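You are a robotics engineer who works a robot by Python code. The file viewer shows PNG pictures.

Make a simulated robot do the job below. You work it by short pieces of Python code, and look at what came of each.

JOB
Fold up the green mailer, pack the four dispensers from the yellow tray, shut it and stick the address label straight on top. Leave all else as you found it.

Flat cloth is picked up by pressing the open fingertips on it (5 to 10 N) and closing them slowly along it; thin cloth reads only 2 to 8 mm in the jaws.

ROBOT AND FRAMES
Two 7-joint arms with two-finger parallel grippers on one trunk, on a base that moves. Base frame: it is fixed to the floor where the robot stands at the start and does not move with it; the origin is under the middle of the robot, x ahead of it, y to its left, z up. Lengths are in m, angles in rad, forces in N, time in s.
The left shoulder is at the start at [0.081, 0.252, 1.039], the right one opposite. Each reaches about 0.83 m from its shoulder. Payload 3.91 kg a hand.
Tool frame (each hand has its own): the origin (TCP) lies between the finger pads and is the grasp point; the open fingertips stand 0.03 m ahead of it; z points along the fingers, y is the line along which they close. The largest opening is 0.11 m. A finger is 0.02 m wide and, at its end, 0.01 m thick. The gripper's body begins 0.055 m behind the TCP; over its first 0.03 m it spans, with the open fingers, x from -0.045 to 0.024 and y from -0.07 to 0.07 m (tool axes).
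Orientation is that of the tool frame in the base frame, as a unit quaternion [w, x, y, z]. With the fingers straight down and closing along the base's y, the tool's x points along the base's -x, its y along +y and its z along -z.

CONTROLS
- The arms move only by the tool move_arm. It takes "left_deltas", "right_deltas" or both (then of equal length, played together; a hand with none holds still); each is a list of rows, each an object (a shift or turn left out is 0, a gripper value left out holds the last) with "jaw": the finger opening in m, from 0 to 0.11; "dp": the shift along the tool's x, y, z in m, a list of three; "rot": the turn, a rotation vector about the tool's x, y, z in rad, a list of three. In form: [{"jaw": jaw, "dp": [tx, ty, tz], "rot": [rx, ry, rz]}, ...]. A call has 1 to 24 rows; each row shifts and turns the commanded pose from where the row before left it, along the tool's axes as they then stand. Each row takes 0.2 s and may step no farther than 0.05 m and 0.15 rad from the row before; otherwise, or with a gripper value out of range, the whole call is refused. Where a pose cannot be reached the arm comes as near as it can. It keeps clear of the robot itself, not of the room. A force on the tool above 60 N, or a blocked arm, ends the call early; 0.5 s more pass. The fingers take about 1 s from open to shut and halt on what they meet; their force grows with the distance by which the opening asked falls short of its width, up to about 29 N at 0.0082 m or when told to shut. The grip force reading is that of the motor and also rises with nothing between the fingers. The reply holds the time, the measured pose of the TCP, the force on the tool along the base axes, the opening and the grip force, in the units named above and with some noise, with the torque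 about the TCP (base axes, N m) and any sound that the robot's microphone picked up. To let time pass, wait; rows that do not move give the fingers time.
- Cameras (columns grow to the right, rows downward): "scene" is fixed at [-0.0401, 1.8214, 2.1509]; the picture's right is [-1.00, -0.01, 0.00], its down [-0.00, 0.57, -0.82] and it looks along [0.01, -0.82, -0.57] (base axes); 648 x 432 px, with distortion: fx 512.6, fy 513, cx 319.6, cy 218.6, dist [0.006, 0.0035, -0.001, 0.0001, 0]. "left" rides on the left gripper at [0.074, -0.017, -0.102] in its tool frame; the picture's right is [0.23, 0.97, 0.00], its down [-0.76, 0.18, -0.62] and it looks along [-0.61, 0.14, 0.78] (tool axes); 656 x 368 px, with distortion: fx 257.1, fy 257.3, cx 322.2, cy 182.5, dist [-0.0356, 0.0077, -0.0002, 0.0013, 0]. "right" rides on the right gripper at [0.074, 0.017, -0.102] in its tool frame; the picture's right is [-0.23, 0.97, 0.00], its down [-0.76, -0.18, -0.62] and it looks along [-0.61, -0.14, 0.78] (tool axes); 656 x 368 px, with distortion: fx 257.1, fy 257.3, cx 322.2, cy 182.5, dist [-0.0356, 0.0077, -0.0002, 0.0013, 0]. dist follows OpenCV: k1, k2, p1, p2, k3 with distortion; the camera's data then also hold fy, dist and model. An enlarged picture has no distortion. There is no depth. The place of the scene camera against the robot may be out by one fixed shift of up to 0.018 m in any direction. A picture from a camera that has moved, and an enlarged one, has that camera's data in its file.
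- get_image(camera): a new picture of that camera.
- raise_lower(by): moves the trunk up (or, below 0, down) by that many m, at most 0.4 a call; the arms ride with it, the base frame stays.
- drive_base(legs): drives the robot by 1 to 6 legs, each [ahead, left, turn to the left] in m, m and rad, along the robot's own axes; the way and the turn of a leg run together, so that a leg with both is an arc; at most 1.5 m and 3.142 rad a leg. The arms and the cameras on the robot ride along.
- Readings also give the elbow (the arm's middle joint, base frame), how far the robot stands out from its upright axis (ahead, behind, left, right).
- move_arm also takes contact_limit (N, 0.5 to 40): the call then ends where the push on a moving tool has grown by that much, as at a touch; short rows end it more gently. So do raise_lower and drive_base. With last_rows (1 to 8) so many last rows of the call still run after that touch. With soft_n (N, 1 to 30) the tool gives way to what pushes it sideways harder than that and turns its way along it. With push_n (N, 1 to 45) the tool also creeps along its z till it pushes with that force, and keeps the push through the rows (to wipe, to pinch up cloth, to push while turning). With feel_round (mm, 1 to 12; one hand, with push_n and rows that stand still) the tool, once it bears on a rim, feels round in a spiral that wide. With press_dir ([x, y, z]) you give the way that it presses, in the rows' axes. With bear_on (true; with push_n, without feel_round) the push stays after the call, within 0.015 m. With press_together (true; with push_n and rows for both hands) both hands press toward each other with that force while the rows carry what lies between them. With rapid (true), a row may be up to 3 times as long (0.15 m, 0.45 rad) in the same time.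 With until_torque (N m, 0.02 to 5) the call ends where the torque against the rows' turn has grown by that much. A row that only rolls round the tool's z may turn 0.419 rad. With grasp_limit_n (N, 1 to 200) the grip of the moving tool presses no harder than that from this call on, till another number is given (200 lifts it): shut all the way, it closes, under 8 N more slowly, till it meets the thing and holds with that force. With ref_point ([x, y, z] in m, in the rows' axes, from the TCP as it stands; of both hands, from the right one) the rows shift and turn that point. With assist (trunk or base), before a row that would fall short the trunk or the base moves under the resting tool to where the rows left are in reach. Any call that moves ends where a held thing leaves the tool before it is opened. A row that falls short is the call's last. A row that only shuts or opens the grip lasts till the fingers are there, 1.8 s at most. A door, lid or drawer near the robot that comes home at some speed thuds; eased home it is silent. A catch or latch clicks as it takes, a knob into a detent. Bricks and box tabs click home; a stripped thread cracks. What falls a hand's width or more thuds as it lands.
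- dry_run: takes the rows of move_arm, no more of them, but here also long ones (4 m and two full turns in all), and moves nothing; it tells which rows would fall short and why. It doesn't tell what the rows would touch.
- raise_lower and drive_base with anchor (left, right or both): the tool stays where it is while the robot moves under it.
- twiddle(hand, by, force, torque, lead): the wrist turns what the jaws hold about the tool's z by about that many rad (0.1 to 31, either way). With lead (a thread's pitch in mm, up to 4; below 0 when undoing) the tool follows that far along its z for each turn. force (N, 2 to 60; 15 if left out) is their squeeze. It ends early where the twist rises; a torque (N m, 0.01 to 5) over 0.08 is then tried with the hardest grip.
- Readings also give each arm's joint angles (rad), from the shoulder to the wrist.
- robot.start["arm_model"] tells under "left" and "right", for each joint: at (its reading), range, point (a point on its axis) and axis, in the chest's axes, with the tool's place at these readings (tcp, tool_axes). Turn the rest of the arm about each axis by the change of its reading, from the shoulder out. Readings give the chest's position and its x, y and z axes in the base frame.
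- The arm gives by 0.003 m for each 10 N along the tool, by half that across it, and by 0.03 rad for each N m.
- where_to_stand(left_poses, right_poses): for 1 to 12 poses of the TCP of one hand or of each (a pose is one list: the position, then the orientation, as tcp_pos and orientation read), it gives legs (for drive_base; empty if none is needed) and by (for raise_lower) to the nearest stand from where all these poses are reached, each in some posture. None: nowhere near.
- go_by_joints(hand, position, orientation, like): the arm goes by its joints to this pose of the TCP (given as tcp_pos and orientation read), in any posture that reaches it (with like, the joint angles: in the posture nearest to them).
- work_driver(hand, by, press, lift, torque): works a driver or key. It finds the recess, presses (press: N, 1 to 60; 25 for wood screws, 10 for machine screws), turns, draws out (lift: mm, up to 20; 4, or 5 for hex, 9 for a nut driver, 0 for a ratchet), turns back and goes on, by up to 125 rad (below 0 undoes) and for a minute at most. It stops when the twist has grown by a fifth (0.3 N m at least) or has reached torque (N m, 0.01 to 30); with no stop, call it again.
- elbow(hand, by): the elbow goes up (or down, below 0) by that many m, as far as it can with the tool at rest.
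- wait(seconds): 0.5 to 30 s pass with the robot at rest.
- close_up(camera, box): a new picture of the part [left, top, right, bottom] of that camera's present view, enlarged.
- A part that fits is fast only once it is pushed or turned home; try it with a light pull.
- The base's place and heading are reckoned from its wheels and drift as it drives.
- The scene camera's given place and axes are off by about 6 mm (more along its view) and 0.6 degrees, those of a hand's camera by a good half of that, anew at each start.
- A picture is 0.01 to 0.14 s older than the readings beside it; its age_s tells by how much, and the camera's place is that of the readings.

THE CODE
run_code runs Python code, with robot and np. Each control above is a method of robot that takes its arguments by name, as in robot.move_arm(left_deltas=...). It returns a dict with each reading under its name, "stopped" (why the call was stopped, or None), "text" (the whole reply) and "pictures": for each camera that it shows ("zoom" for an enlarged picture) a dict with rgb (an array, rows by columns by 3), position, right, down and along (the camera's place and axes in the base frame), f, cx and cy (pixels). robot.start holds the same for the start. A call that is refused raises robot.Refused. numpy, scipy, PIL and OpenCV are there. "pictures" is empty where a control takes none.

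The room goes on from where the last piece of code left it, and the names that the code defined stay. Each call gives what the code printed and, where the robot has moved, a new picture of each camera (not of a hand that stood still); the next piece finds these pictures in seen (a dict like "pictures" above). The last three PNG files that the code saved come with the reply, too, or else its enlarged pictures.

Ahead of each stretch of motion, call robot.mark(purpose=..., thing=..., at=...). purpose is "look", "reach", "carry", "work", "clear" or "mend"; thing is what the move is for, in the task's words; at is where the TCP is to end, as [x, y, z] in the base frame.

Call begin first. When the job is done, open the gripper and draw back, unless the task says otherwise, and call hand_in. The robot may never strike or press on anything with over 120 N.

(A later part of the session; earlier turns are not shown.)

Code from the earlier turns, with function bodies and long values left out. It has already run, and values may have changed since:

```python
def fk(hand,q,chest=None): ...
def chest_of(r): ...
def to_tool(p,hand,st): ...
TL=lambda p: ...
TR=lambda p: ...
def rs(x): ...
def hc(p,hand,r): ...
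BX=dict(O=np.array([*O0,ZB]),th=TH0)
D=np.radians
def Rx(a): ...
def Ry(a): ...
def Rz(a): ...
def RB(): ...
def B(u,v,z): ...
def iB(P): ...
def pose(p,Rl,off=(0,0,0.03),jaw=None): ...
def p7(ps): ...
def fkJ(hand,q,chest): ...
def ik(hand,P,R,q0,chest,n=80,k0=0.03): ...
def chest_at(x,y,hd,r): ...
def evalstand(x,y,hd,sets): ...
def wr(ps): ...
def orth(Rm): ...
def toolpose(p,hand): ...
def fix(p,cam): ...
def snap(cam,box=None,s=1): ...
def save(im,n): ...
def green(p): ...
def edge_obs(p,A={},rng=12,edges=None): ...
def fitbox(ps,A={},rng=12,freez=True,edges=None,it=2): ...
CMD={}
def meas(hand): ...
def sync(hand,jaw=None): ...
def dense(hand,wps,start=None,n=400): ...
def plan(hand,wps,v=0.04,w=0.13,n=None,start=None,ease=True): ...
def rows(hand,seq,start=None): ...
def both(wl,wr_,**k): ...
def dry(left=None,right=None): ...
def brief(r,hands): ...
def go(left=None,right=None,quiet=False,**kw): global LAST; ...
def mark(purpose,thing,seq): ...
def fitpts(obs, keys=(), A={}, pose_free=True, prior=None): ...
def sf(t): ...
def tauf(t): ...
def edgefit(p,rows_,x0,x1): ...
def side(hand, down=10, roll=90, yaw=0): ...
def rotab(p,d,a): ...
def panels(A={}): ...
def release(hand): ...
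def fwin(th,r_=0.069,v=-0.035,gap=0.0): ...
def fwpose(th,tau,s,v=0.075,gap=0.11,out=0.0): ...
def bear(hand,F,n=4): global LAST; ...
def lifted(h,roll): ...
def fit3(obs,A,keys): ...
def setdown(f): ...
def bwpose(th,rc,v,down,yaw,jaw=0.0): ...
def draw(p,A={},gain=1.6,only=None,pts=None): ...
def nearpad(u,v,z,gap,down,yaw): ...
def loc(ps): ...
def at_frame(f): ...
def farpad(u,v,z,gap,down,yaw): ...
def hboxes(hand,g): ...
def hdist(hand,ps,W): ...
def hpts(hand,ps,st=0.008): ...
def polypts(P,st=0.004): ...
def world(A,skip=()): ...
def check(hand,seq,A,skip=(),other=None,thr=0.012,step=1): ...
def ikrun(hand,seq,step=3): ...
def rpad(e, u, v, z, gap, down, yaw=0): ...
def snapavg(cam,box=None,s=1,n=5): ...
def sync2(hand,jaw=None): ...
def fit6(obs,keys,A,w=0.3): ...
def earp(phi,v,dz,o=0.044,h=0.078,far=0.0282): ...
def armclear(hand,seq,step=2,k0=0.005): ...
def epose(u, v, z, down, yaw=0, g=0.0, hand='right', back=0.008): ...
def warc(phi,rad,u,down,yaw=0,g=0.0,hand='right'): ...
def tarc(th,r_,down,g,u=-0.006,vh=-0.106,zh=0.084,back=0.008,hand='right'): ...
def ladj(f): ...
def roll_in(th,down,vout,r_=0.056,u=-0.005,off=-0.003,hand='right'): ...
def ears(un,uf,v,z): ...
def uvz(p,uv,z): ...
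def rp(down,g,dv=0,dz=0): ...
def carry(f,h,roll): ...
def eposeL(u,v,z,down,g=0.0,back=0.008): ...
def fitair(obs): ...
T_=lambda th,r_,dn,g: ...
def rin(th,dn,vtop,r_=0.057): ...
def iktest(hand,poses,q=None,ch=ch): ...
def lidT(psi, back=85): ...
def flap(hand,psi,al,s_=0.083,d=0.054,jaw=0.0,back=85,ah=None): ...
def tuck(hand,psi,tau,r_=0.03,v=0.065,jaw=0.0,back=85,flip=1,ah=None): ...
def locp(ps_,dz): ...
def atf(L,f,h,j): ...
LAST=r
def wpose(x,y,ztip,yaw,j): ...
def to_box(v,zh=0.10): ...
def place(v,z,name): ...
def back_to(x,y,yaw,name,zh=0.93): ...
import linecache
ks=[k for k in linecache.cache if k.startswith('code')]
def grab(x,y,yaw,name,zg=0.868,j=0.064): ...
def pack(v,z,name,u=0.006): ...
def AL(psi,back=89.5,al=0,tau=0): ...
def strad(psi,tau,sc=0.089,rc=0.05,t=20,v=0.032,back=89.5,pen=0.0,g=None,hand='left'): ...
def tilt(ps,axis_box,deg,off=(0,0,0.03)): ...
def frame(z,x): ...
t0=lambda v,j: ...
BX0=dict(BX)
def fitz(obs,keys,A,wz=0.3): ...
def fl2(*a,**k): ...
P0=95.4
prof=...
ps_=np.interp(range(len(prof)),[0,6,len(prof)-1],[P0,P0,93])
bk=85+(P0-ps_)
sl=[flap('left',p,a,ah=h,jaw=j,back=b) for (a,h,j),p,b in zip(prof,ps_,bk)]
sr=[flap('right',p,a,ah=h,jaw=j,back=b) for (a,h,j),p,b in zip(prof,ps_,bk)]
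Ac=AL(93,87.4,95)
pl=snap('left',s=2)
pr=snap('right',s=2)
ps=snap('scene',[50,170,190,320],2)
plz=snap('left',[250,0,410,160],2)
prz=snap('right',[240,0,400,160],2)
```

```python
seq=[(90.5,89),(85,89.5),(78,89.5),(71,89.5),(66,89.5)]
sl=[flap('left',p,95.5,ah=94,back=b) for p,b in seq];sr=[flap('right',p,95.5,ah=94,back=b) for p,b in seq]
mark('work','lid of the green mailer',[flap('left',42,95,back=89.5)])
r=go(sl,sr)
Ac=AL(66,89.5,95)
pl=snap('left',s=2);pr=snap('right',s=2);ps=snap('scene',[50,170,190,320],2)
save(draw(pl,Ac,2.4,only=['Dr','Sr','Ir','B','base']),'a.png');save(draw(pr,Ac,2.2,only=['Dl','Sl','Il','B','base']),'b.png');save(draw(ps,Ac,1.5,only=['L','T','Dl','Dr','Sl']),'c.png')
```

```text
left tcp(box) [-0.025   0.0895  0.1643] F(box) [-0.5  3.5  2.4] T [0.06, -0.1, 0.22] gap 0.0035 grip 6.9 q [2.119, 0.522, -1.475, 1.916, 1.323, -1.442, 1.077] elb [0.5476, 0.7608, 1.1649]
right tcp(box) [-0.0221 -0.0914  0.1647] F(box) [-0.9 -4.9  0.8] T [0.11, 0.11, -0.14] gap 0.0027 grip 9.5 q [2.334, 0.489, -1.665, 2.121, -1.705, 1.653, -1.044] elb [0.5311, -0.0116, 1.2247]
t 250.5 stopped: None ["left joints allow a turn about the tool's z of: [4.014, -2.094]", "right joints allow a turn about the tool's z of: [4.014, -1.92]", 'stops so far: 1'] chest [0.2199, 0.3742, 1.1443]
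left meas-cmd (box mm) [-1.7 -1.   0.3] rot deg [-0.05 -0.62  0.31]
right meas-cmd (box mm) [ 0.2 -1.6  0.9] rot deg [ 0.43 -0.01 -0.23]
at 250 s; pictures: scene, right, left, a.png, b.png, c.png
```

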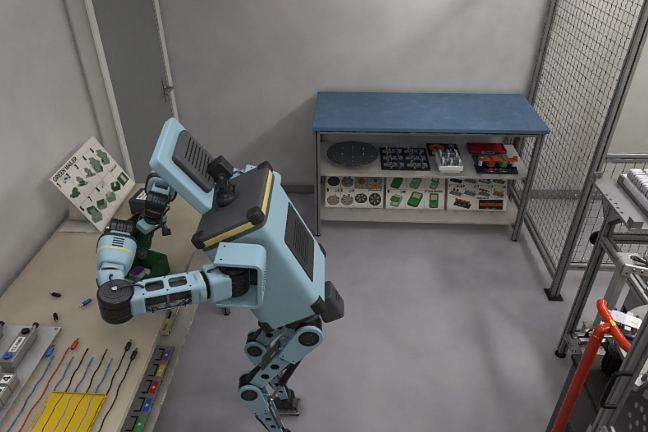

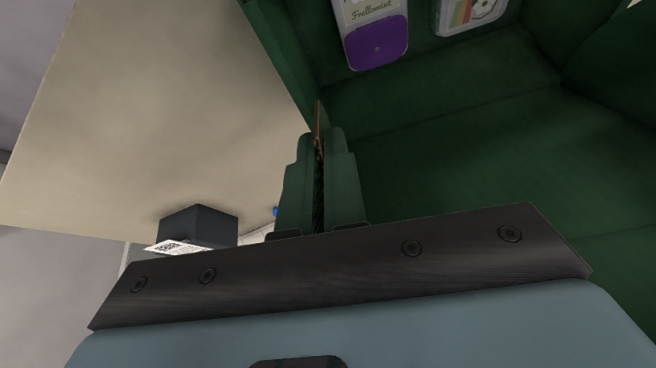

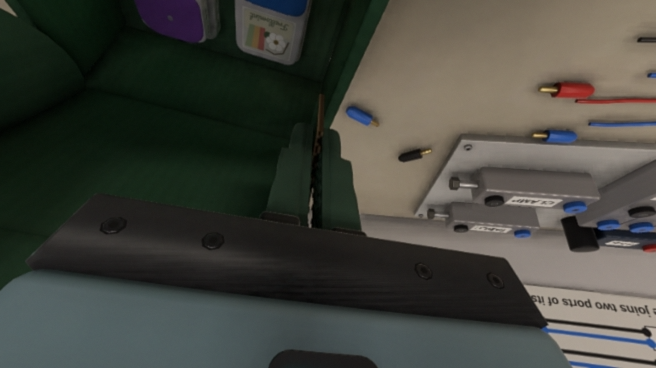

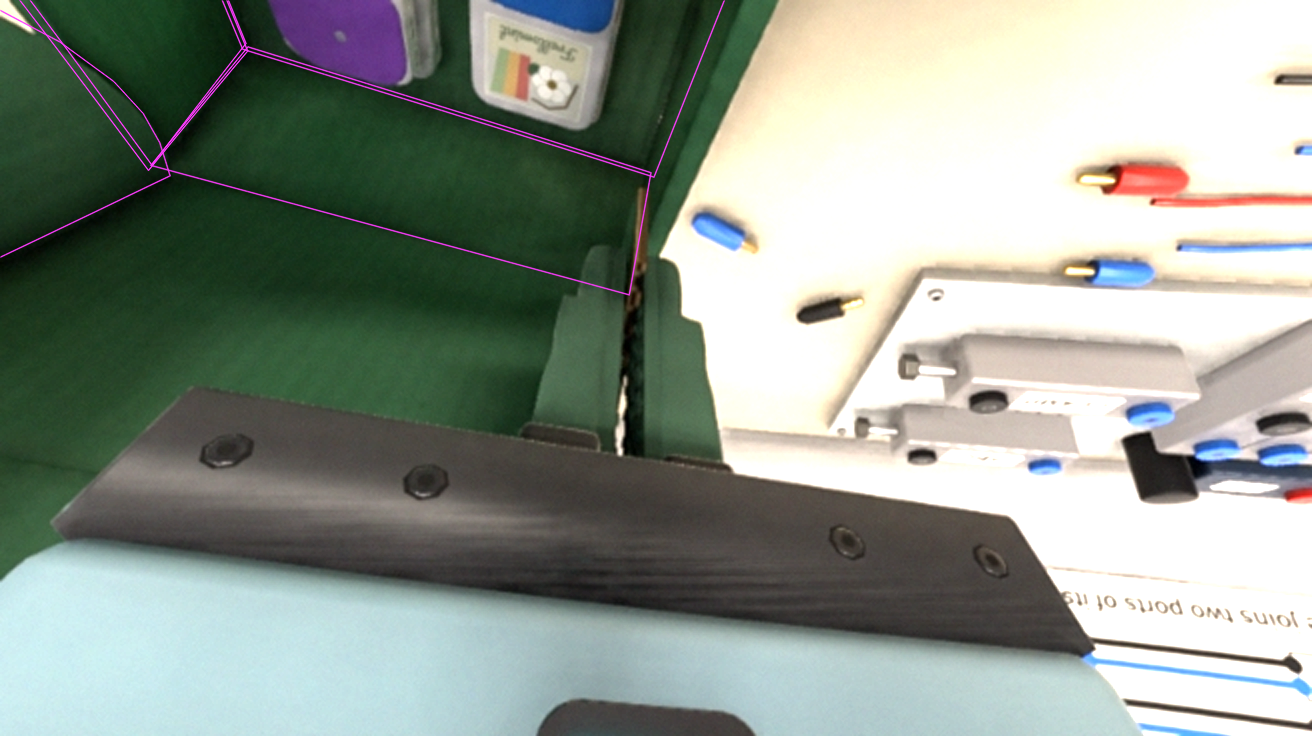

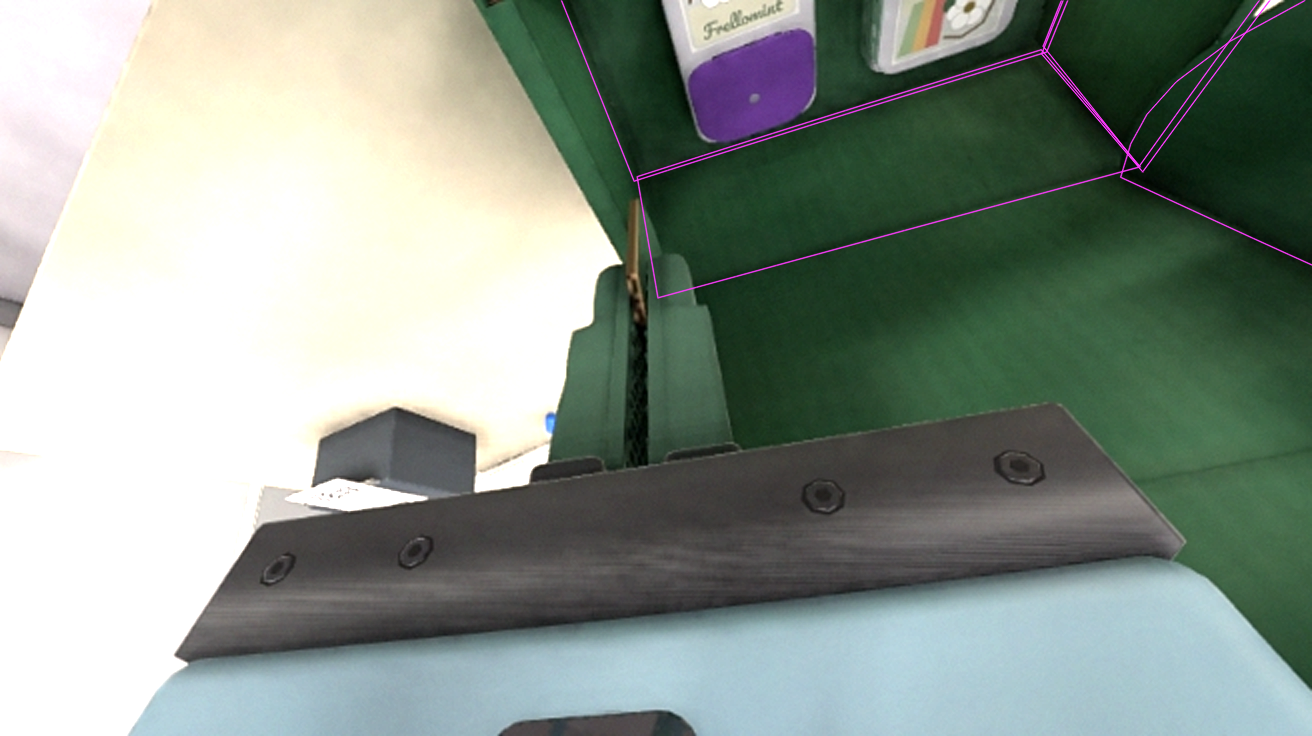

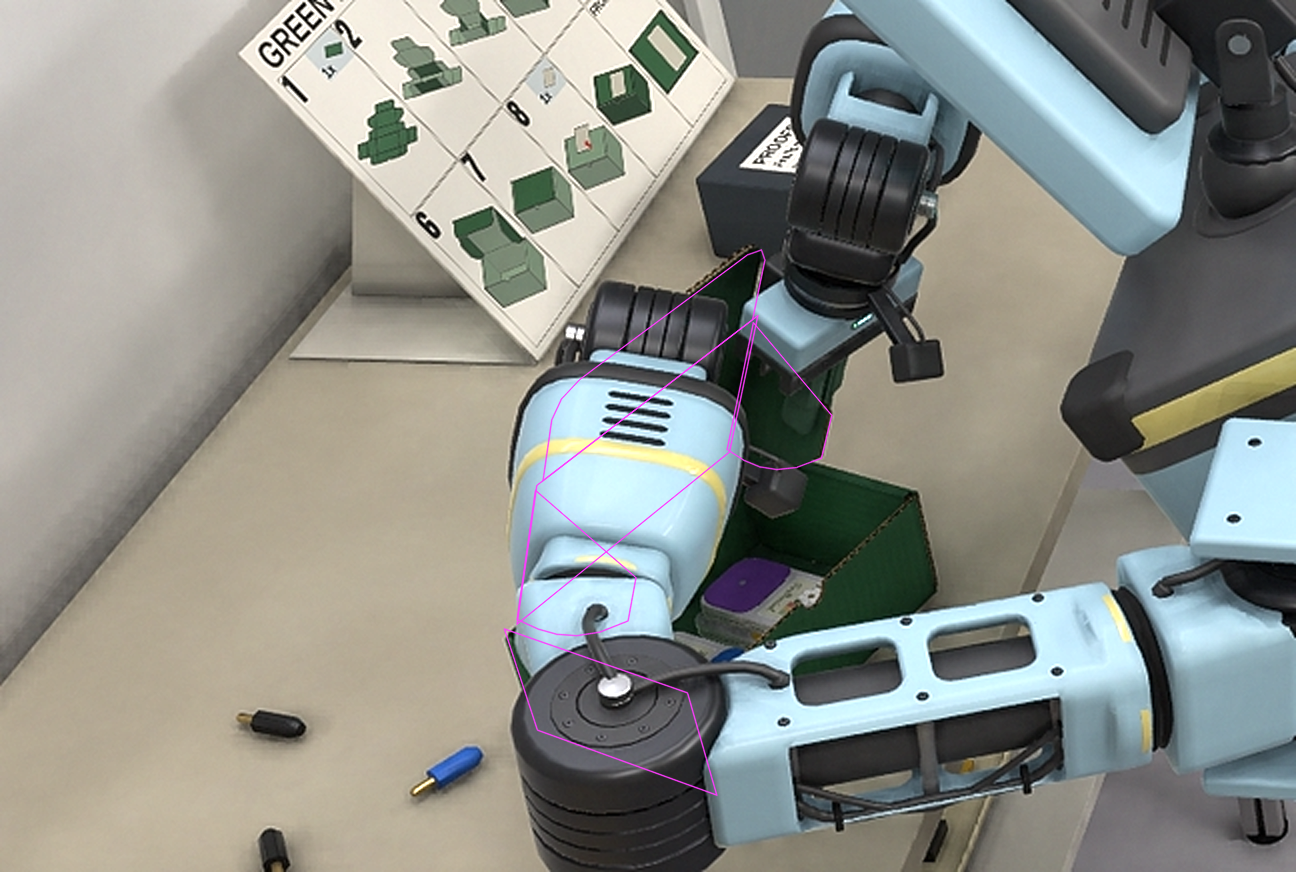

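```python
seq=[62,55,48.5,44.5,43]
sl=[flap('left',p,a,ah=94,back=89.5) for p,a in zip(seq,[95.5,95,94.5,94,93.5])];sr=[flap('right',p,a,ah=94,back=89.5) for p,a in zip(seq,[95.5,95,94.5,94,93.5])]
r=go(sl,sr)
Ac=AL(43,89.5,93)
pl=snap('left',s=2);pr=snap('right',s=2);ps=snap('scene',[50,170,190,320],2)
save(draw(pl,Ac,2.4,only=['Dr','Sr','Ir','B','F']),'a.png');save(draw(pr,Ac,2.2,only=['Dl','Sl','Il','B','F']),'b.png');save(draw(ps,Ac,1.5,only=['L','T','Dl','Dr','Sl']),'c.png')
```

```text
left tcp(box) [-0.049   0.0907  0.1203] F(box) [0.  2.2 1.2] T [0.0, -0.03, 0.12] gap 0.0029 grip 5.3 q [1.953, 0.672, -1.587, 2.246, 0.696, -1.269, 1.377] elb [0.5193, 0.8077, 1.1207]
right tcp(box) [-0.0468 -0.0934  0.1232] F(box) [-0.6 -2.1 -0.5] T [0.13, 0.06, 0.01] gap 0.0027 grip 9.1 q [2.386, 0.26, -1.958, 2.3, -2.04, 1.751, -0.621] elb [0.5478, 0.0587, 1.2466]
t 252.0 stopped: None ["left joints allow a turn about the tool's z of: [5.236, -2.967]", "right joints allow a turn about the tool's z of: [3.665, -2.618]", 'stops so far: 1'] chest [0.2201, 0.374, 1.1492]
left meas-cmd (box mm) [-0.1 -3.9 -0.5] rot deg [-0.33 -0.25  0.27]
right meas-cmd (box mm) [ 2.1 -2.   2. ] rot deg [ 0.22  0.36 -0.25]
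at 252 s; pictures: scene, right, left, a.png, b.png, c.png
```

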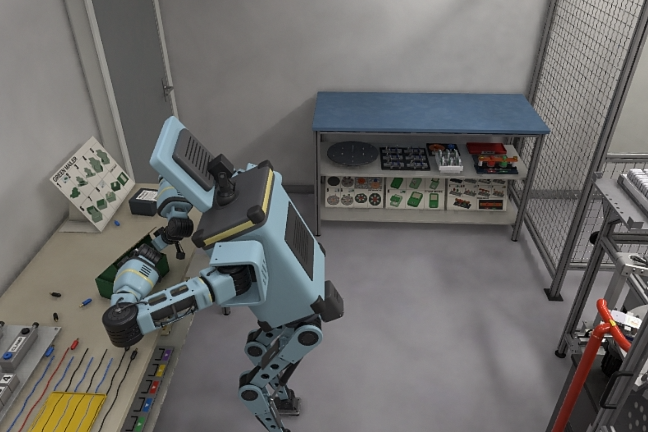

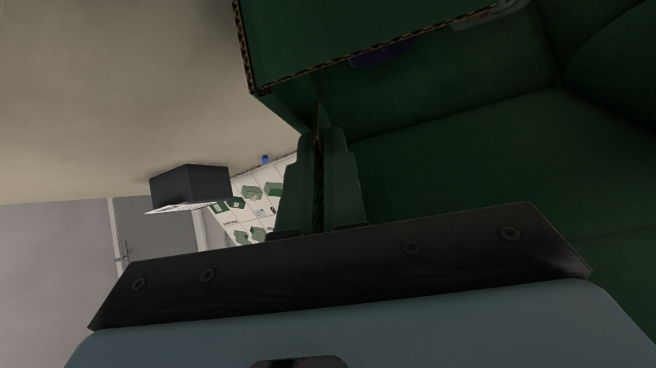

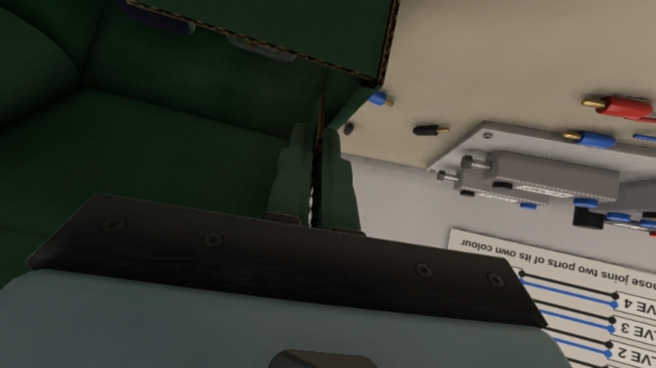

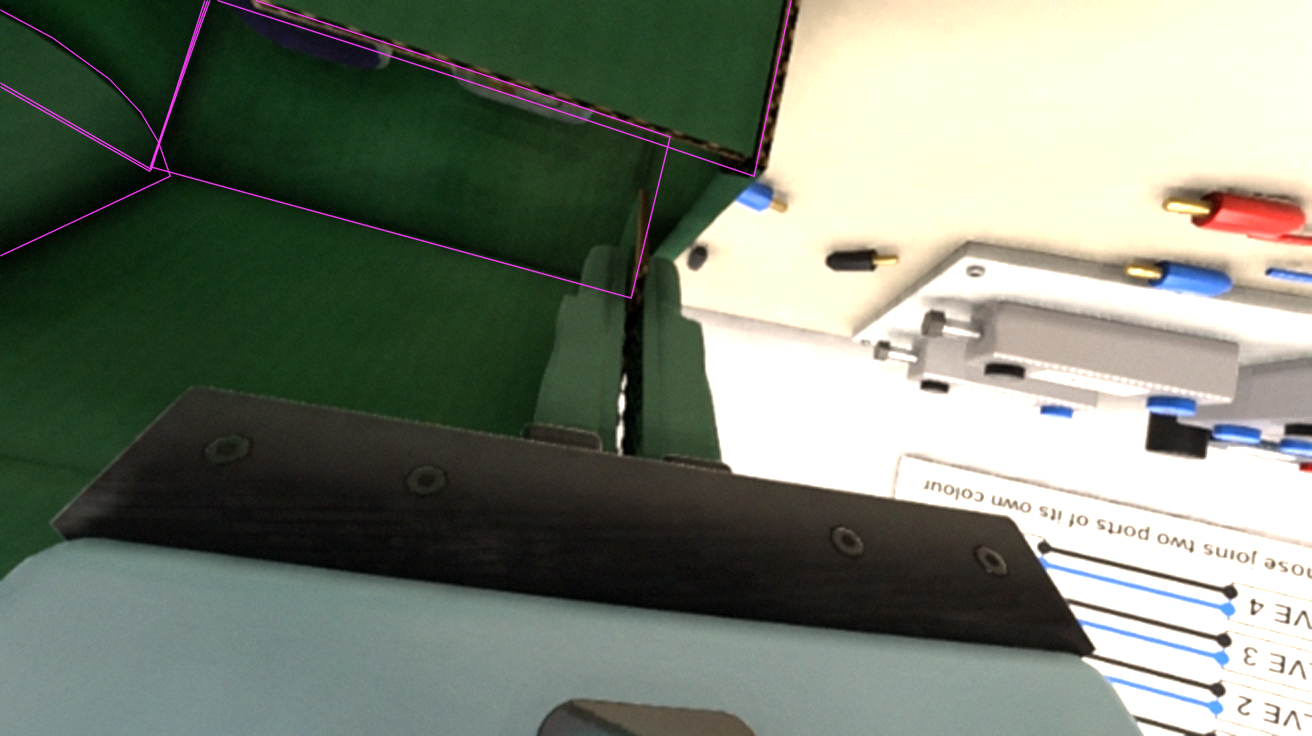

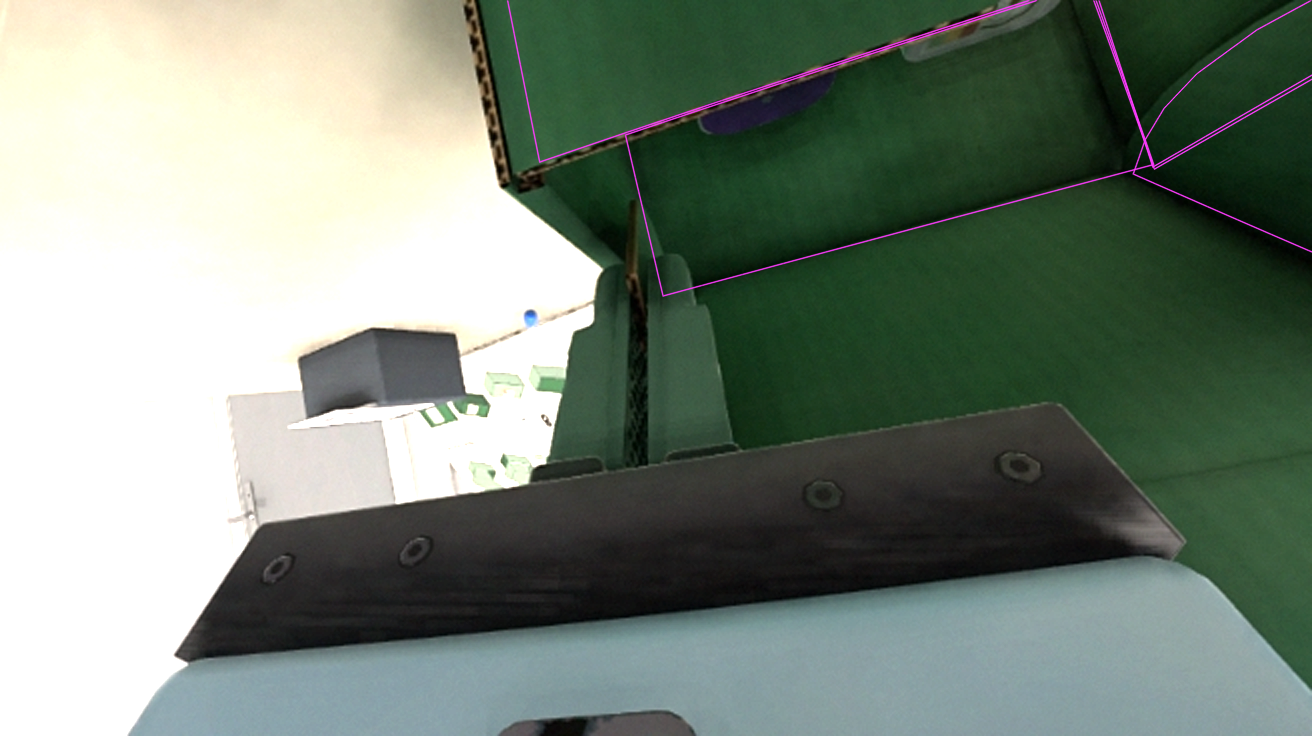

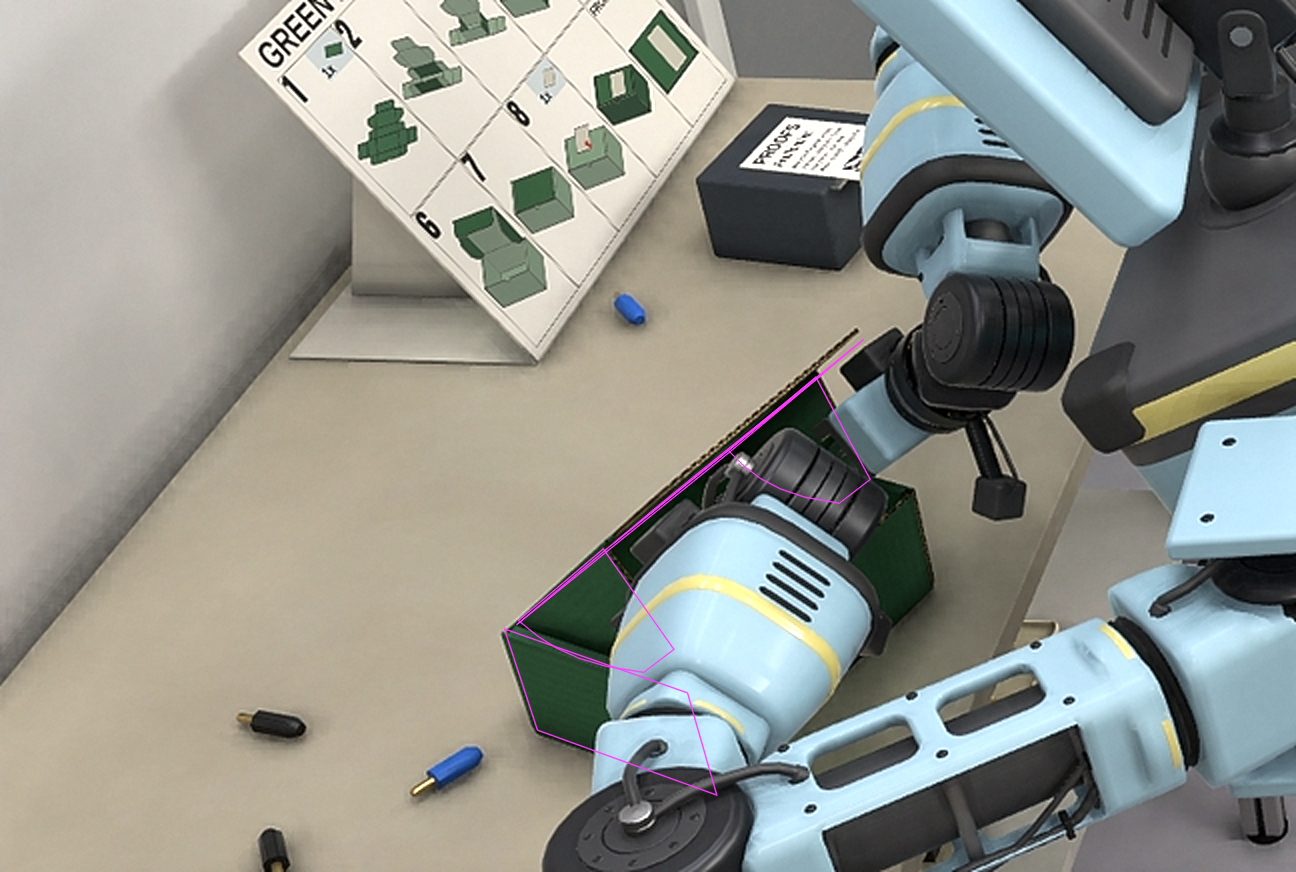

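```python
PS=44.5
BX['O']=BX['O']+RB()@np.array([0,-0.0012,0])
c=CMD['right'];CMD['right']=(c[0]+RB()@[0.001,-0.001,0.001],c[1],c[2])
s0=[flap('right',43.3,90,ah=93,back=89.5,jaw=0.014),flap('right',43.3,89,ah=92,s_=0.089,back=89.5,jaw=0.014)]
outR=flap('right',43,88,ah=90,s_=0.124,d=0.057,back=89.5,jaw=0.014)
t0=lambda v,j:tuck('right',PS,0,r_=0.042,v=v,back=89.5,jaw=j)
mids=[pose((-0.058,-0.130,0.141),frame((0.66,0.10,-0.75),(-0.75,0,-0.66)),jaw=0.014),pose((-0.038,-0.142,0.175),frame((0.3,0.42,-0.85),(-0.9,0,-0.1)),jaw=0.019),pose((-0.048,-0.13,0.20),frame((0.05,0.8,-0.6),(-0.85,0.2,0.4)),jaw=0.024),t0(0.107,0.024)]
sR=s0+plan('right',[outR]+mids,start=s0[-1],v=0.035);print(len(sR))
check('right',sR,AL(PS,89.5,89),step=1);armclear('right',sR,step=4);dry(None,sR)
```

```text
22
0 tip [-0.025 -0.097  0.099] g 0.014 ztab 94 ['T/body 8', 'Dr/tip+1 6', 'Sr/tip-1 9', 'Ir/tip-1 9']
1 tip [-0.03  -0.098  0.103] g 0.014 ztab 98 ['T/body 9', 'Dr/tip+1 5']
2 tip [-0.043 -0.097  0.113] g 0.014 ztab 108 ['Dr/tip-1 6']
3 tip [-0.06  -0.109  0.132] g 0.014 ztab 127 ['T/body 11']
4 tip [-0.057 -0.132  0.143] g 0.014 ztab 137 ['T/body 10']
5 tip [-0.052 -0.139  0.153] g 0.015 ztab 147 []
6 tip [-0.045 -0.142  0.161] g 0.016 ztab 155 []
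7 tip [-0.039 -0.143  0.168] g 0.017 ztab 161 []
8 tip [-0.038 -0.142  0.174] g 0.019 ztab 166 []
9 tip [-0.04  -0.14   0.179] g 0.020 ztab 170 []
10 tip [-0.042 -0.139  0.183] g 0.021 ztab 174 []
11 tip [-0.043 -0.137  0.188] g 0.022 ztab 178 []
12 tip [-0.045 -0.135  0.191] g 0.023 ztab 181 []
13 tip [-0.046 -0.134  0.195] g 0.023 ztab 182 []
14 tip [-0.047 -0.132  0.198] g 0.024 ztab 184 []
15 tip [-0.048 -0.129  0.201] g 0.024 ztab 185 []
16 tip [-0.05  -0.126  0.203] g 0.024 ztab 184 []
17 tip [-0.051 -0.122  0.205] g 0.024 ztab 174 []
18 tip [-0.053 -0.118  0.207] g 0.024 ztab 164 []
19 tip [-0.055 -0.113  0.208] g 0.024 ztab 154 []
20 tip [-0.056 -0.109  0.209] g 0.024 ztab 144 []
21 tip [-0.057 -0.107  0.209] g 0.024 ztab 139 []
0 [ 2.4   0.26 -1.98  2.31 -2.04  1.74 -0.63] err 0.000 marg 0.20 elb [0.55 0.06 1.25] wr [0.47 0.33 1.11] forearm: table 200 label 364
4 [ 2.52  0.45 -1.85  2.51 -1.91  1.65 -0.72] err 0.003 marg 0.00 elb [0.51 0.   1.28] wr [0.43 0.28 1.17] forearm: table 250 label 373
5 [ 2.51  0.61 -1.79  2.51 -1.88  1.55 -0.84] err 0.015 marg 0.00 elb [ 0.49 -0.05  1.27] wr [0.45 0.25 1.19] forearm: table 262 label 356
6 [ 2.48  0.76 -1.73  2.51 -1.84  1.46 -0.96] err 0.006 marg 0.00 elb [ 0.47 -0.09  1.25] wr [0.46 0.22 1.21] forearm: table 269 label 341
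8 [ 2.39  0.95 -1.61  2.46 -1.71  1.29 -1.14] err 0.000 marg 0.05 elb [ 0.44 -0.13  1.22] wr [0.49 0.17 1.23] forearm: table 273 label 319
12 [ 2.22  1.14 -1.45  2.43 -1.55  1.03 -1.06] err 0.000 marg 0.08 elb [ 0.39 -0.17  1.17] wr [0.5  0.12 1.22] forearm: table 253 label 295
16 [ 1.99  1.32 -1.39  2.46 -1.49  0.6  -1.01] err 0.000 marg 0.05 elb [ 0.34 -0.19  1.14] wr [0.5  0.07 1.17] forearm: table 210 label 272
20 [ 1.38  1.33 -1.09  2.46 -1.03  0.1  -1.58] err 0.000 marg 0.05 elb [ 0.32 -0.2   1.09] wr [0.49 0.06 1.08] forearm: table 137 label 229
21 [ 1.15  1.28 -0.89  2.45 -0.91  0.1  -1.73] err 0.000 marg 0.06 elb [ 0.32 -0.19  1.06] wr [0.49 0.06 1.07] forearm: table 119 label 224
DRY right hand would fall short: row 6, 18 (row 6: joint 4 at its end (1 is at the shoulder); short by 0.017 m and 0.122 rad; another posture of the arm reaches the last pose; with assist the robot looks for a place from which the rows are in reach)
at 252 s; pictures: scene
```

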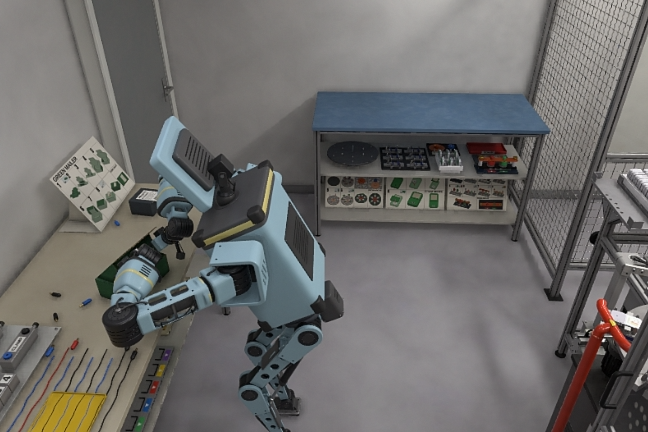

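```python
q,e,pp,m=ik('right',CMD['right'][0],CMD['right'][1],LAST['right_joint angles'],chest_of(LAST),n=20,k0=0.0);SH=pp[1];print(SH,np.linalg.norm(pp[5]-SH),q)
outR=flap('right',43,88,ah=90,s_=0.123,d=0.055,back=89.5,jaw=0.014)
mids=[pose((-0.05,-0.122,0.122),frame((0.70,-0.03,-0.71),(-0.71,-0.05,-0.70)),jaw=0.014),pose((-0.028,-0.150,0.125),frame((0.62,0.06,-0.78),(-0.78,-0.1,-0.62)),jaw=0.014),pose((-0.022,-0.148,0.168),frame((0.3,0.42,-0.85),(-0.9,0,-0.1)),jaw=0.019),pose((-0.04,-0.125,0.20),frame((-0.02,0.8,-0.6),(-0.85,0.2,0.4)),jaw=0.024),tilt(t0(0.104,0.024),lidT(PS)[3],0)]
o,es,ev,ed=lidT(PS,89.5)
def tk(psi,tau,v,j,lean=0,r_=0.042):
    o,es,ev,ed=lidT(psi,89.5);Nin=-es*np.sin(D(tau))+ed*np.cos(D(tau))
    return tilt(tuck('right',psi,tau,r_=r_,v=v,back=89.5,jaw=j),Nin,lean)
sR=s0+plan('right',[outR]+mids,start=s0[-1],v=0.035);print(len(sR))
print([round(np.linalg.norm(p_[0]-0.19*p_[1][:,2]-SH),3) for p_ in sR])
check('right',sR,AL(PS,89.5,89),step=1);armclear('right',sR,step=4);dry(None,sR)
```

```text
[0.2352 0.1218 1.1403] 0.3164362534019465 [ 2.3849  0.259  -1.9649  2.3021 -2.0465  1.7504 -0.6256]
23
[np.float64(0.313), np.float64(0.31), np.float64(0.306), np.float64(0.291), np.float64(0.272), np.float64(0.266), np.float64(0.268), np.float64(0.27), np.float64(0.274), np.float64(0.278), np.float64(0.284), np.float64(0.29), np.float64(0.296), np.float64(0.3), np.float64(0.302), np.float64(0.301), np.float64(0.296), np.float64(0.29), np.float64(0.285), np.float64(0.28), np.float64(0.276), np.float64(0.274), np.float64(0.274)]
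0 tip [-0.025 -0.097  0.099] g 0.014 ztab 94 ['T/body 8', 'Dr/tip+1 6', 'Sr/tip-1 9', 'Ir/tip-1 9']
1 tip [-0.03  -0.098  0.103] g 0.014 ztab 98 ['T/body 9', 'Dr/tip+1 5']
2 tip [-0.042 -0.096  0.114] g 0.014 ztab 109 ['T/body 11', 'Dr/tip-1 6']
3 tip [-0.053 -0.114  0.123] g 0.014 ztab 118 ['Dr/tip+1 4']
4 tip [-0.037 -0.141  0.123] g 0.014 ztab 118 ['T/body -2']
5 tip [-0.026 -0.151  0.128] g 0.014 ztab 124 ['T/body 8']
6 tip [-0.022 -0.153  0.138] g 0.015 ztab 133 []
7 tip [-0.021 -0.152  0.148] g 0.016 ztab 143 []
8 tip [-0.021 -0.15   0.159] g 0.018 ztab 152 []
9 tip [-0.022 -0.148  0.167] g 0.019 ztab 159 []
10 tip [-0.024 -0.146  0.173] g 0.020 ztab 165 []
11 tip [-0.027 -0.143  0.179] g 0.021 ztab 170 []
12 tip [-0.03  -0.14   0.184] g 0.022 ztab 175 []
13 tip [-0.032 -0.137  0.189] g 0.023 ztab 178 []
14 tip [-0.035 -0.133  0.194] g 0.023 ztab 181 []
15 tip [-0.038 -0.129  0.197] g 0.024 ztab 183 []
16 tip [-0.04  -0.124  0.201] g 0.024 ztab 185 []
17 tip [-0.043 -0.12   0.203] g 0.024 ztab 184 []
18 tip [-0.046 -0.116  0.205] g 0.024 ztab 174 []
19 tip [-0.049 -0.112  0.207] g 0.024 ztab 164 []
20 tip [-0.052 -0.109  0.209] g 0.024 ztab 154 []
21 tip [-0.056 -0.105  0.209] g 0.024 ztab 144 []
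22 tip [-0.057 -0.104  0.209] g 0.024 ztab 139 []
0 [ 2.4   0.26 -1.98  2.31 -2.04  1.74 -0.63] err 0.000 marg 0.20 elb [0.55 0.06 1.25] wr [0.47 0.33 1.11] forearm: table 200 label 364
4 [ 2.5   0.43 -1.94  2.46 -1.92  1.66 -0.82] err 0.000 marg 0.05 elb [0.52 0.01 1.27] wr [0.45 0.28 1.15] forearm: table 234 label 361
8 [ 2.42  0.91 -1.7   2.45 -1.79  1.34 -1.16] err 0.000 marg 0.06 elb [ 0.44 -0.13  1.22] wr [0.49 0.18 1.21] forearm: table 265 label 315
12 [ 2.25  1.11 -1.5   2.38 -1.52  1.08 -1.22] err 0.000 marg 0.14 elb [ 0.4  -0.17  1.18] wr [0.52 0.12 1.22] forearm: table 256 label 291
16 [ 2.06  1.24 -1.41  2.37 -1.37  0.75 -1.14] err 0.000 marg 0.14 elb [ 0.37 -0.19  1.15] wr [0.52 0.08 1.19] forearm: table 225 label 269
20 [ 1.75  1.34 -1.39  2.44 -1.23  0.18 -1.32] err 0.000 marg 0.07 elb [ 0.33 -0.2   1.12] wr [0.5  0.06 1.11] forearm: table 162 label 236
22 [ 1.2   1.28 -0.95  2.45 -0.92  0.09 -1.71] err 0.000 marg 0.06 elb [ 0.33 -0.19  1.06] wr [0.5  0.07 1.07] forearm: table 120 label 223
DRY every row is in reach
at 252 s; pictures: scene
```

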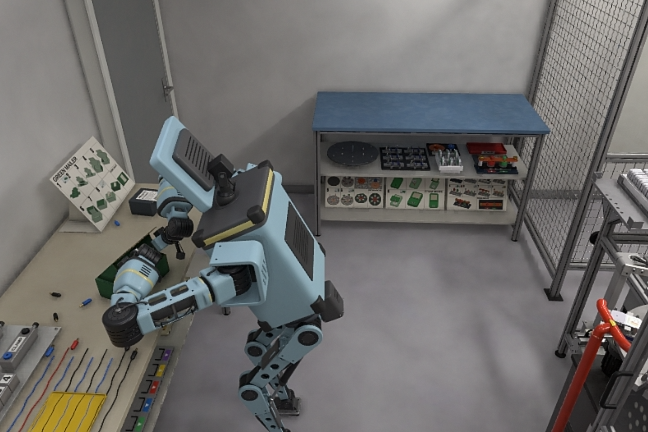

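```python
mids=[pose((-0.054,-0.123,0.121),frame((0.71,-0.05,-0.70),(-0.70,-0.1,-0.71)),jaw=0.014),pose((-0.040,-0.147,0.111),frame((0.68,-0.04,-0.73),(-0.72,-0.22,-0.66)),jaw=0.014),pose((-0.024,-0.158,0.126),frame((0.58,0.08,-0.81),(-0.8,-0.15,-0.58)),jaw=0.014),pose((-0.022,-0.148,0.168),frame((0.3,0.42,-0.85),(-0.9,0,-0.1)),jaw=0.019),pose((-0.04,-0.125,0.20),frame((-0.02,0.8,-0.6),(-0.85,0.2,0.4)),jaw=0.024),t0(0.104,0.024)]
sR=s0+plan('right',[outR]+mids,start=s0[-1],v=0.027,w=0.14);print(len(sR))
print([float(round(np.linalg.norm(p_[0]-0.19*p_[1][:,2]-SH),3)) for p_ in sR])
check('right',sR[:10],AL(PS,89.5,89),step=1);dry(None,sR)
```

```text
23
[0.313, 0.31, 0.306, 0.296, 0.284, 0.272, 0.264, 0.265, 0.268, 0.273, 0.277, 0.282, 0.288, 0.295, 0.299, 0.301, 0.299, 0.294, 0.288, 0.282, 0.277, 0.275, 0.274]
0 tip [-0.025 -0.097  0.099] g 0.014 ztab 94 ['T/body 8', 'Dr/tip+1 6', 'Sr/tip-1 9', 'Ir/tip-1 9']
1 tip [-0.03  -0.098  0.103] g 0.014 ztab 98 ['T/body 9', 'Dr/tip+1 5']
2 tip [-0.039 -0.097  0.112] g 0.014 ztab 107 ['T/body 10', 'Dr/tip-1 7']
3 tip [-0.057 -0.104  0.125] g 0.014 ztab 120 ['Dr/tip+1 8']
4 tip [-0.051 -0.13   0.118] g 0.014 ztab 112 []
5 tip [-0.038 -0.15   0.111] g 0.014 ztab 105 []
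6 tip [-0.026 -0.158  0.122] g 0.014 ztab 118 ['T/body 8']
7 tip [-0.023 -0.157  0.133] g 0.014 ztab 129 []
8 tip [-0.021 -0.154  0.145] g 0.015 ztab 140 []
9 tip [-0.021 -0.152  0.156] g 0.017 ztab 150 []
DRY every row is in reach
at 252 s; pictures: scene
```

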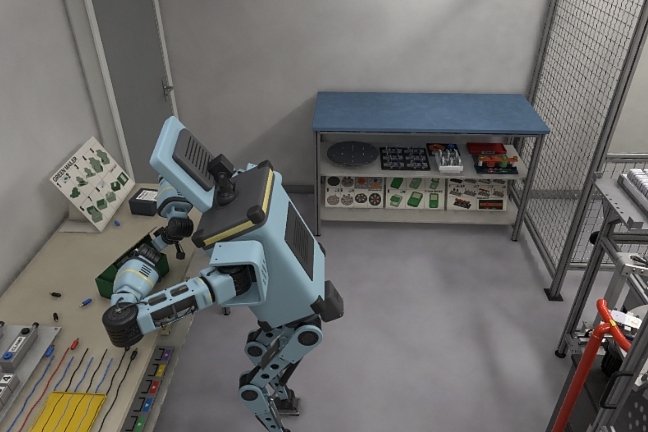

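```python
sL=[flap('left',43,89,ah=91,back=89.5)]+[flap('left',43,87.5,ah=90,back=89.5)]*(len(sR)-1)
mark('reach','tuck flap of the green mailer',[t0(0.062,0)])
r=go(sL,sR);sync2('right',0.024)
Ac=AL(PS,89.5,90)
pl=snap('left',s=2);pr=snap('right',s=2);ps=snap('scene',[70,210,210,320],2)
save(draw(pl,Ac,2.4,only=['Dr','Sr','Ir','B','F']),'a.png');save(draw(pr,Ac,2.0,only=['Dr','Sr','T','L','F']),'b.png');save(draw(ps,Ac,1.5,only=['L','T','Dl','Dr','Sl']),'c.png')
```

```text
left tcp(box) [-0.0483  0.0983  0.1186] F(box) [-1.1 -0.3  2.9] T [0.06, -0.07, -0.05] gap 0.0029 grip 5.6 q [1.967, 0.691, -1.604, 2.248, 0.7, -1.248, 1.299] elb [0.5183, 0.813, 1.1234]
right tcp(box) [-0.0587 -0.1318  0.2103] F(box) [0.5 0.2 0.4] T [-0.03, 0.02, 0.01] gap 0.0228 grip 0.0 q [1.278, 1.286, -1.026, 2.454, -0.806, 0.063, -1.829] elb [0.3274, -0.1897, 1.0699]
t 257.4 stopped: None ["left joints allow a turn about the tool's z of: [5.236, -3.142]", "right joints allow a turn about the tool's z of: [6.283, -1.745]", 'stops so far: 1'] chest [0.22, 0.374, 1.149]
left meas-cmd (box mm) [-0.7 -2.5 -0.7] rot deg [-0.03 -0.23  0.03]
right meas-cmd (box mm) [-1.1  1.8  0.8] rot deg [ 0.02 -0.4   0.06]
at 257 s; pictures: scene, right, left, a.png, b.png, c.png
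```

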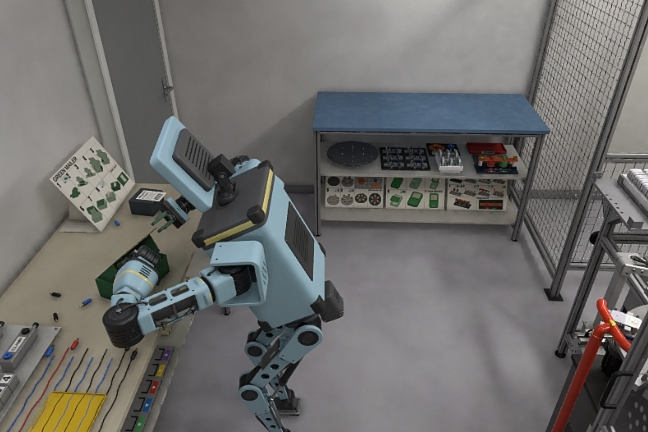

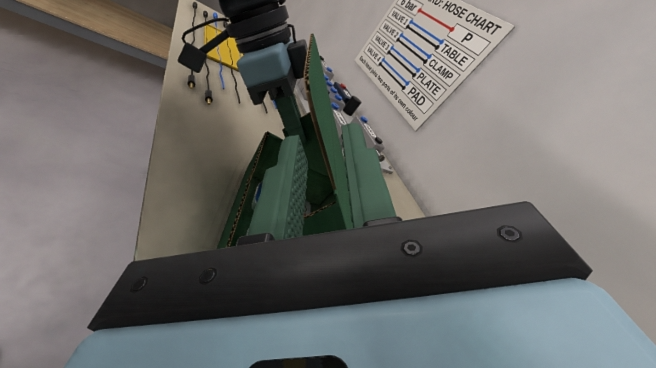

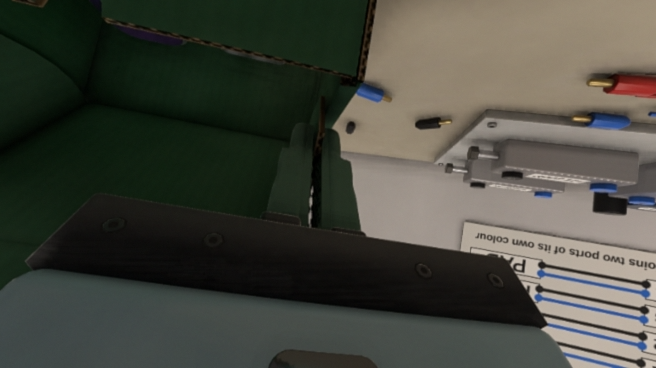

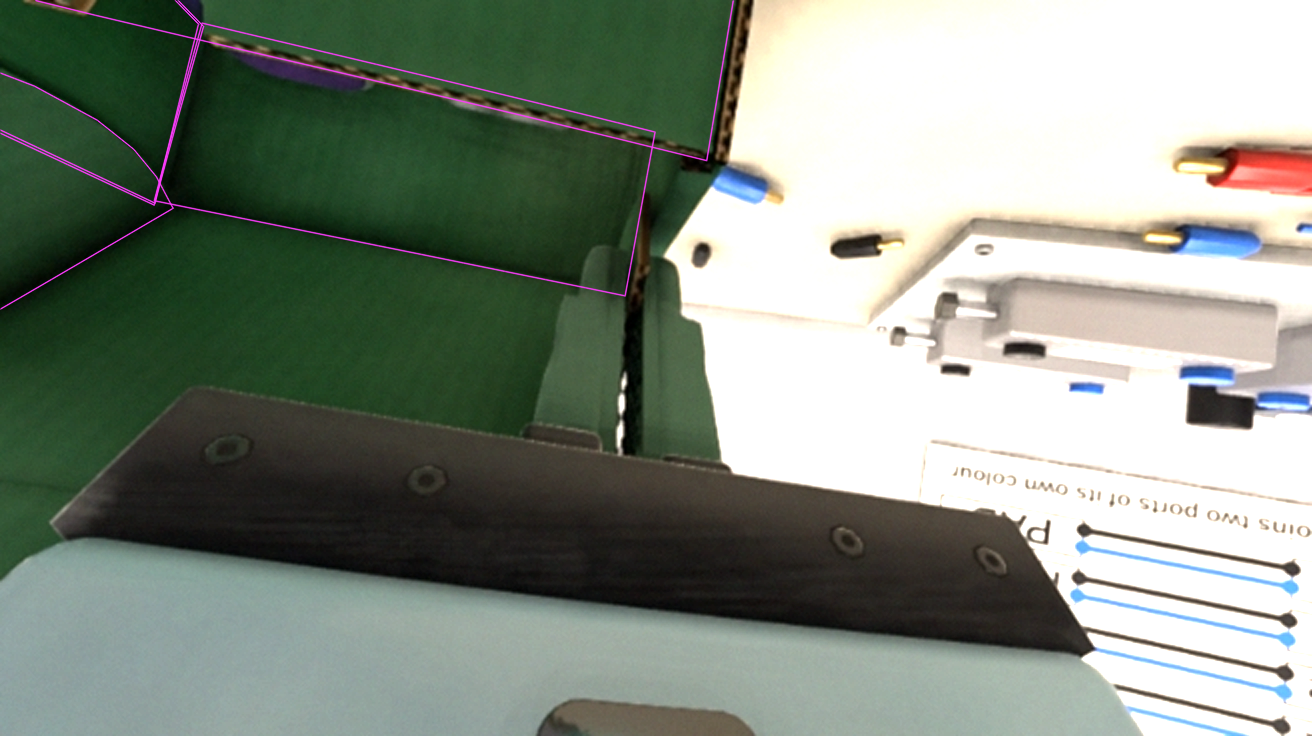

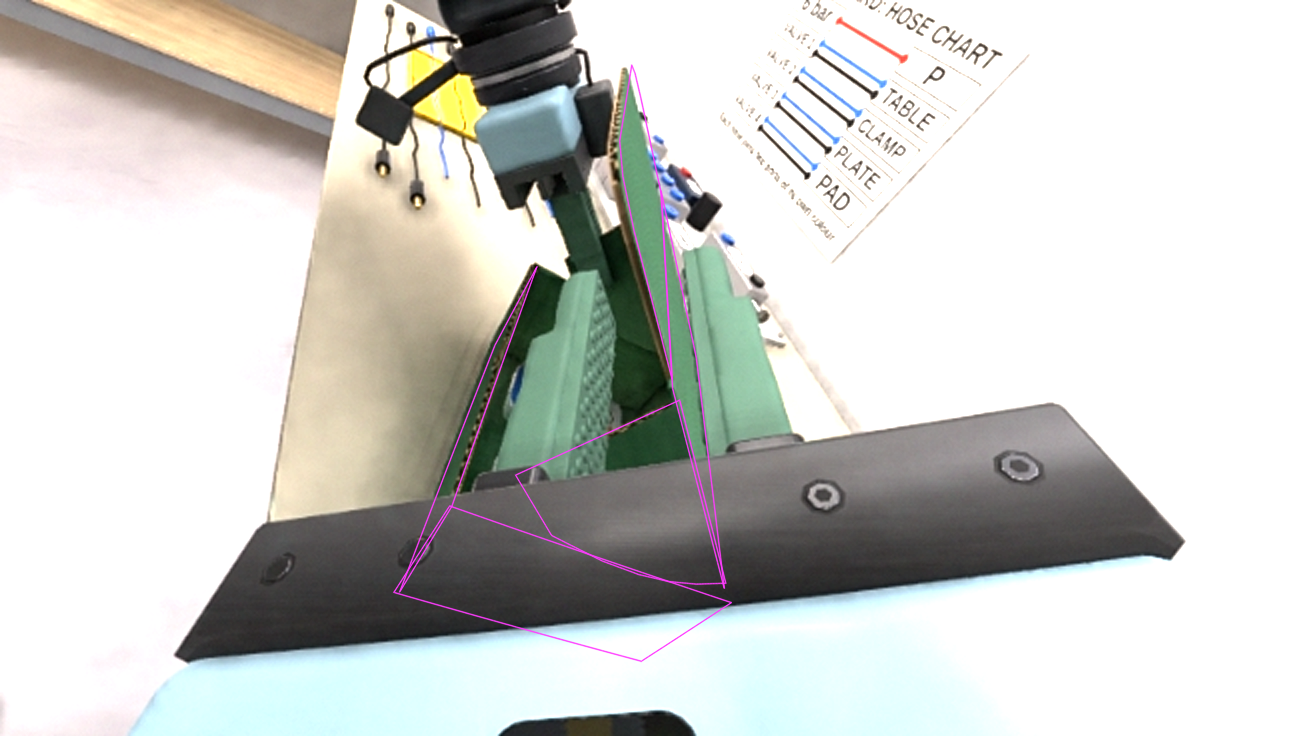

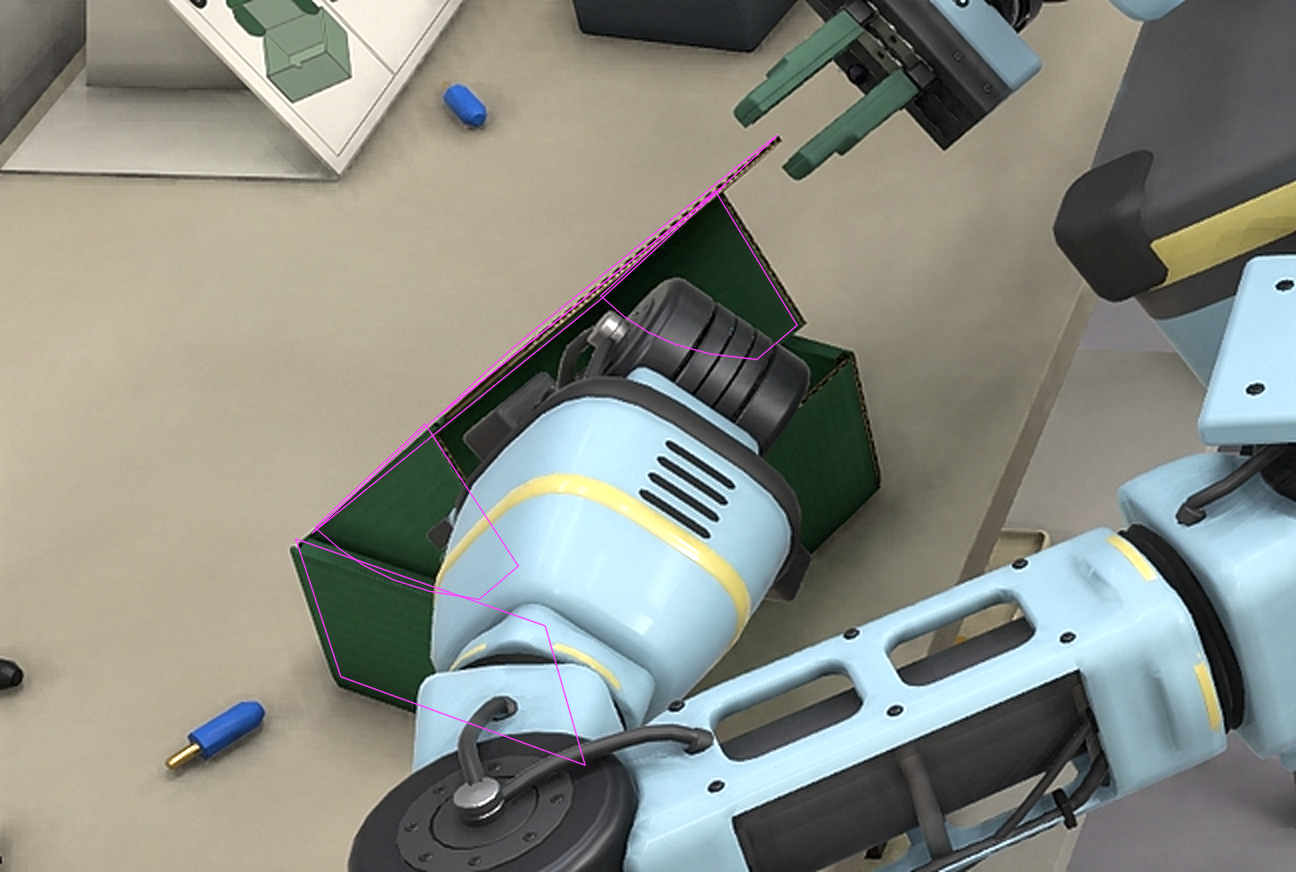

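```python
PS=44.0
t0=lambda v,j:tuck('right',PS,0,r_=0.042,v=v,back=89.5,jaw=j)
sR=plan('right',[t0(0.064,0.024)],v=0.02)+[t0(0.064,0.0)]
roll=[tuck('right',PS,a,r_=0.042,v=0.064,back=89.5) for a in np.linspace(0,90,13)[1:]]
dry(None,sR+roll)
r=go(None,sR)
if r['right_finger_gap']>0.004:r=go(None,[t0(0.064,0.0)])
Ac=AL(PS,89.5,90)
pr=snap('right',s=2);save(draw(pr,Ac,2.0,only=['Dr','Sr','T','L','F']),'b.png')
```

```text
DRY every row is in reach
right tcp(box) [-0.0596 -0.0944  0.2057] F(box) [-0.2  0.8 -0.5] T [-0.13, 0.03, 0.08] gap 0.0023 grip 28.7 q [1.721, 1.18, -1.504, 2.421, -0.813, -0.103, -1.799] elb [0.3796, -0.1758, 1.0967]
t 258.9 stopped: None ["right joints allow a turn about the tool's z of: [6.283, -1.745]", 'stops so far: 1'] chest [0.2201, 0.374, 1.149]
right meas-cmd (box mm) [ 0.2 -2.  -1.8] rot deg [-0.1   0.14 -0.28]
at 259 s; pictures: scene, right, b.png
```

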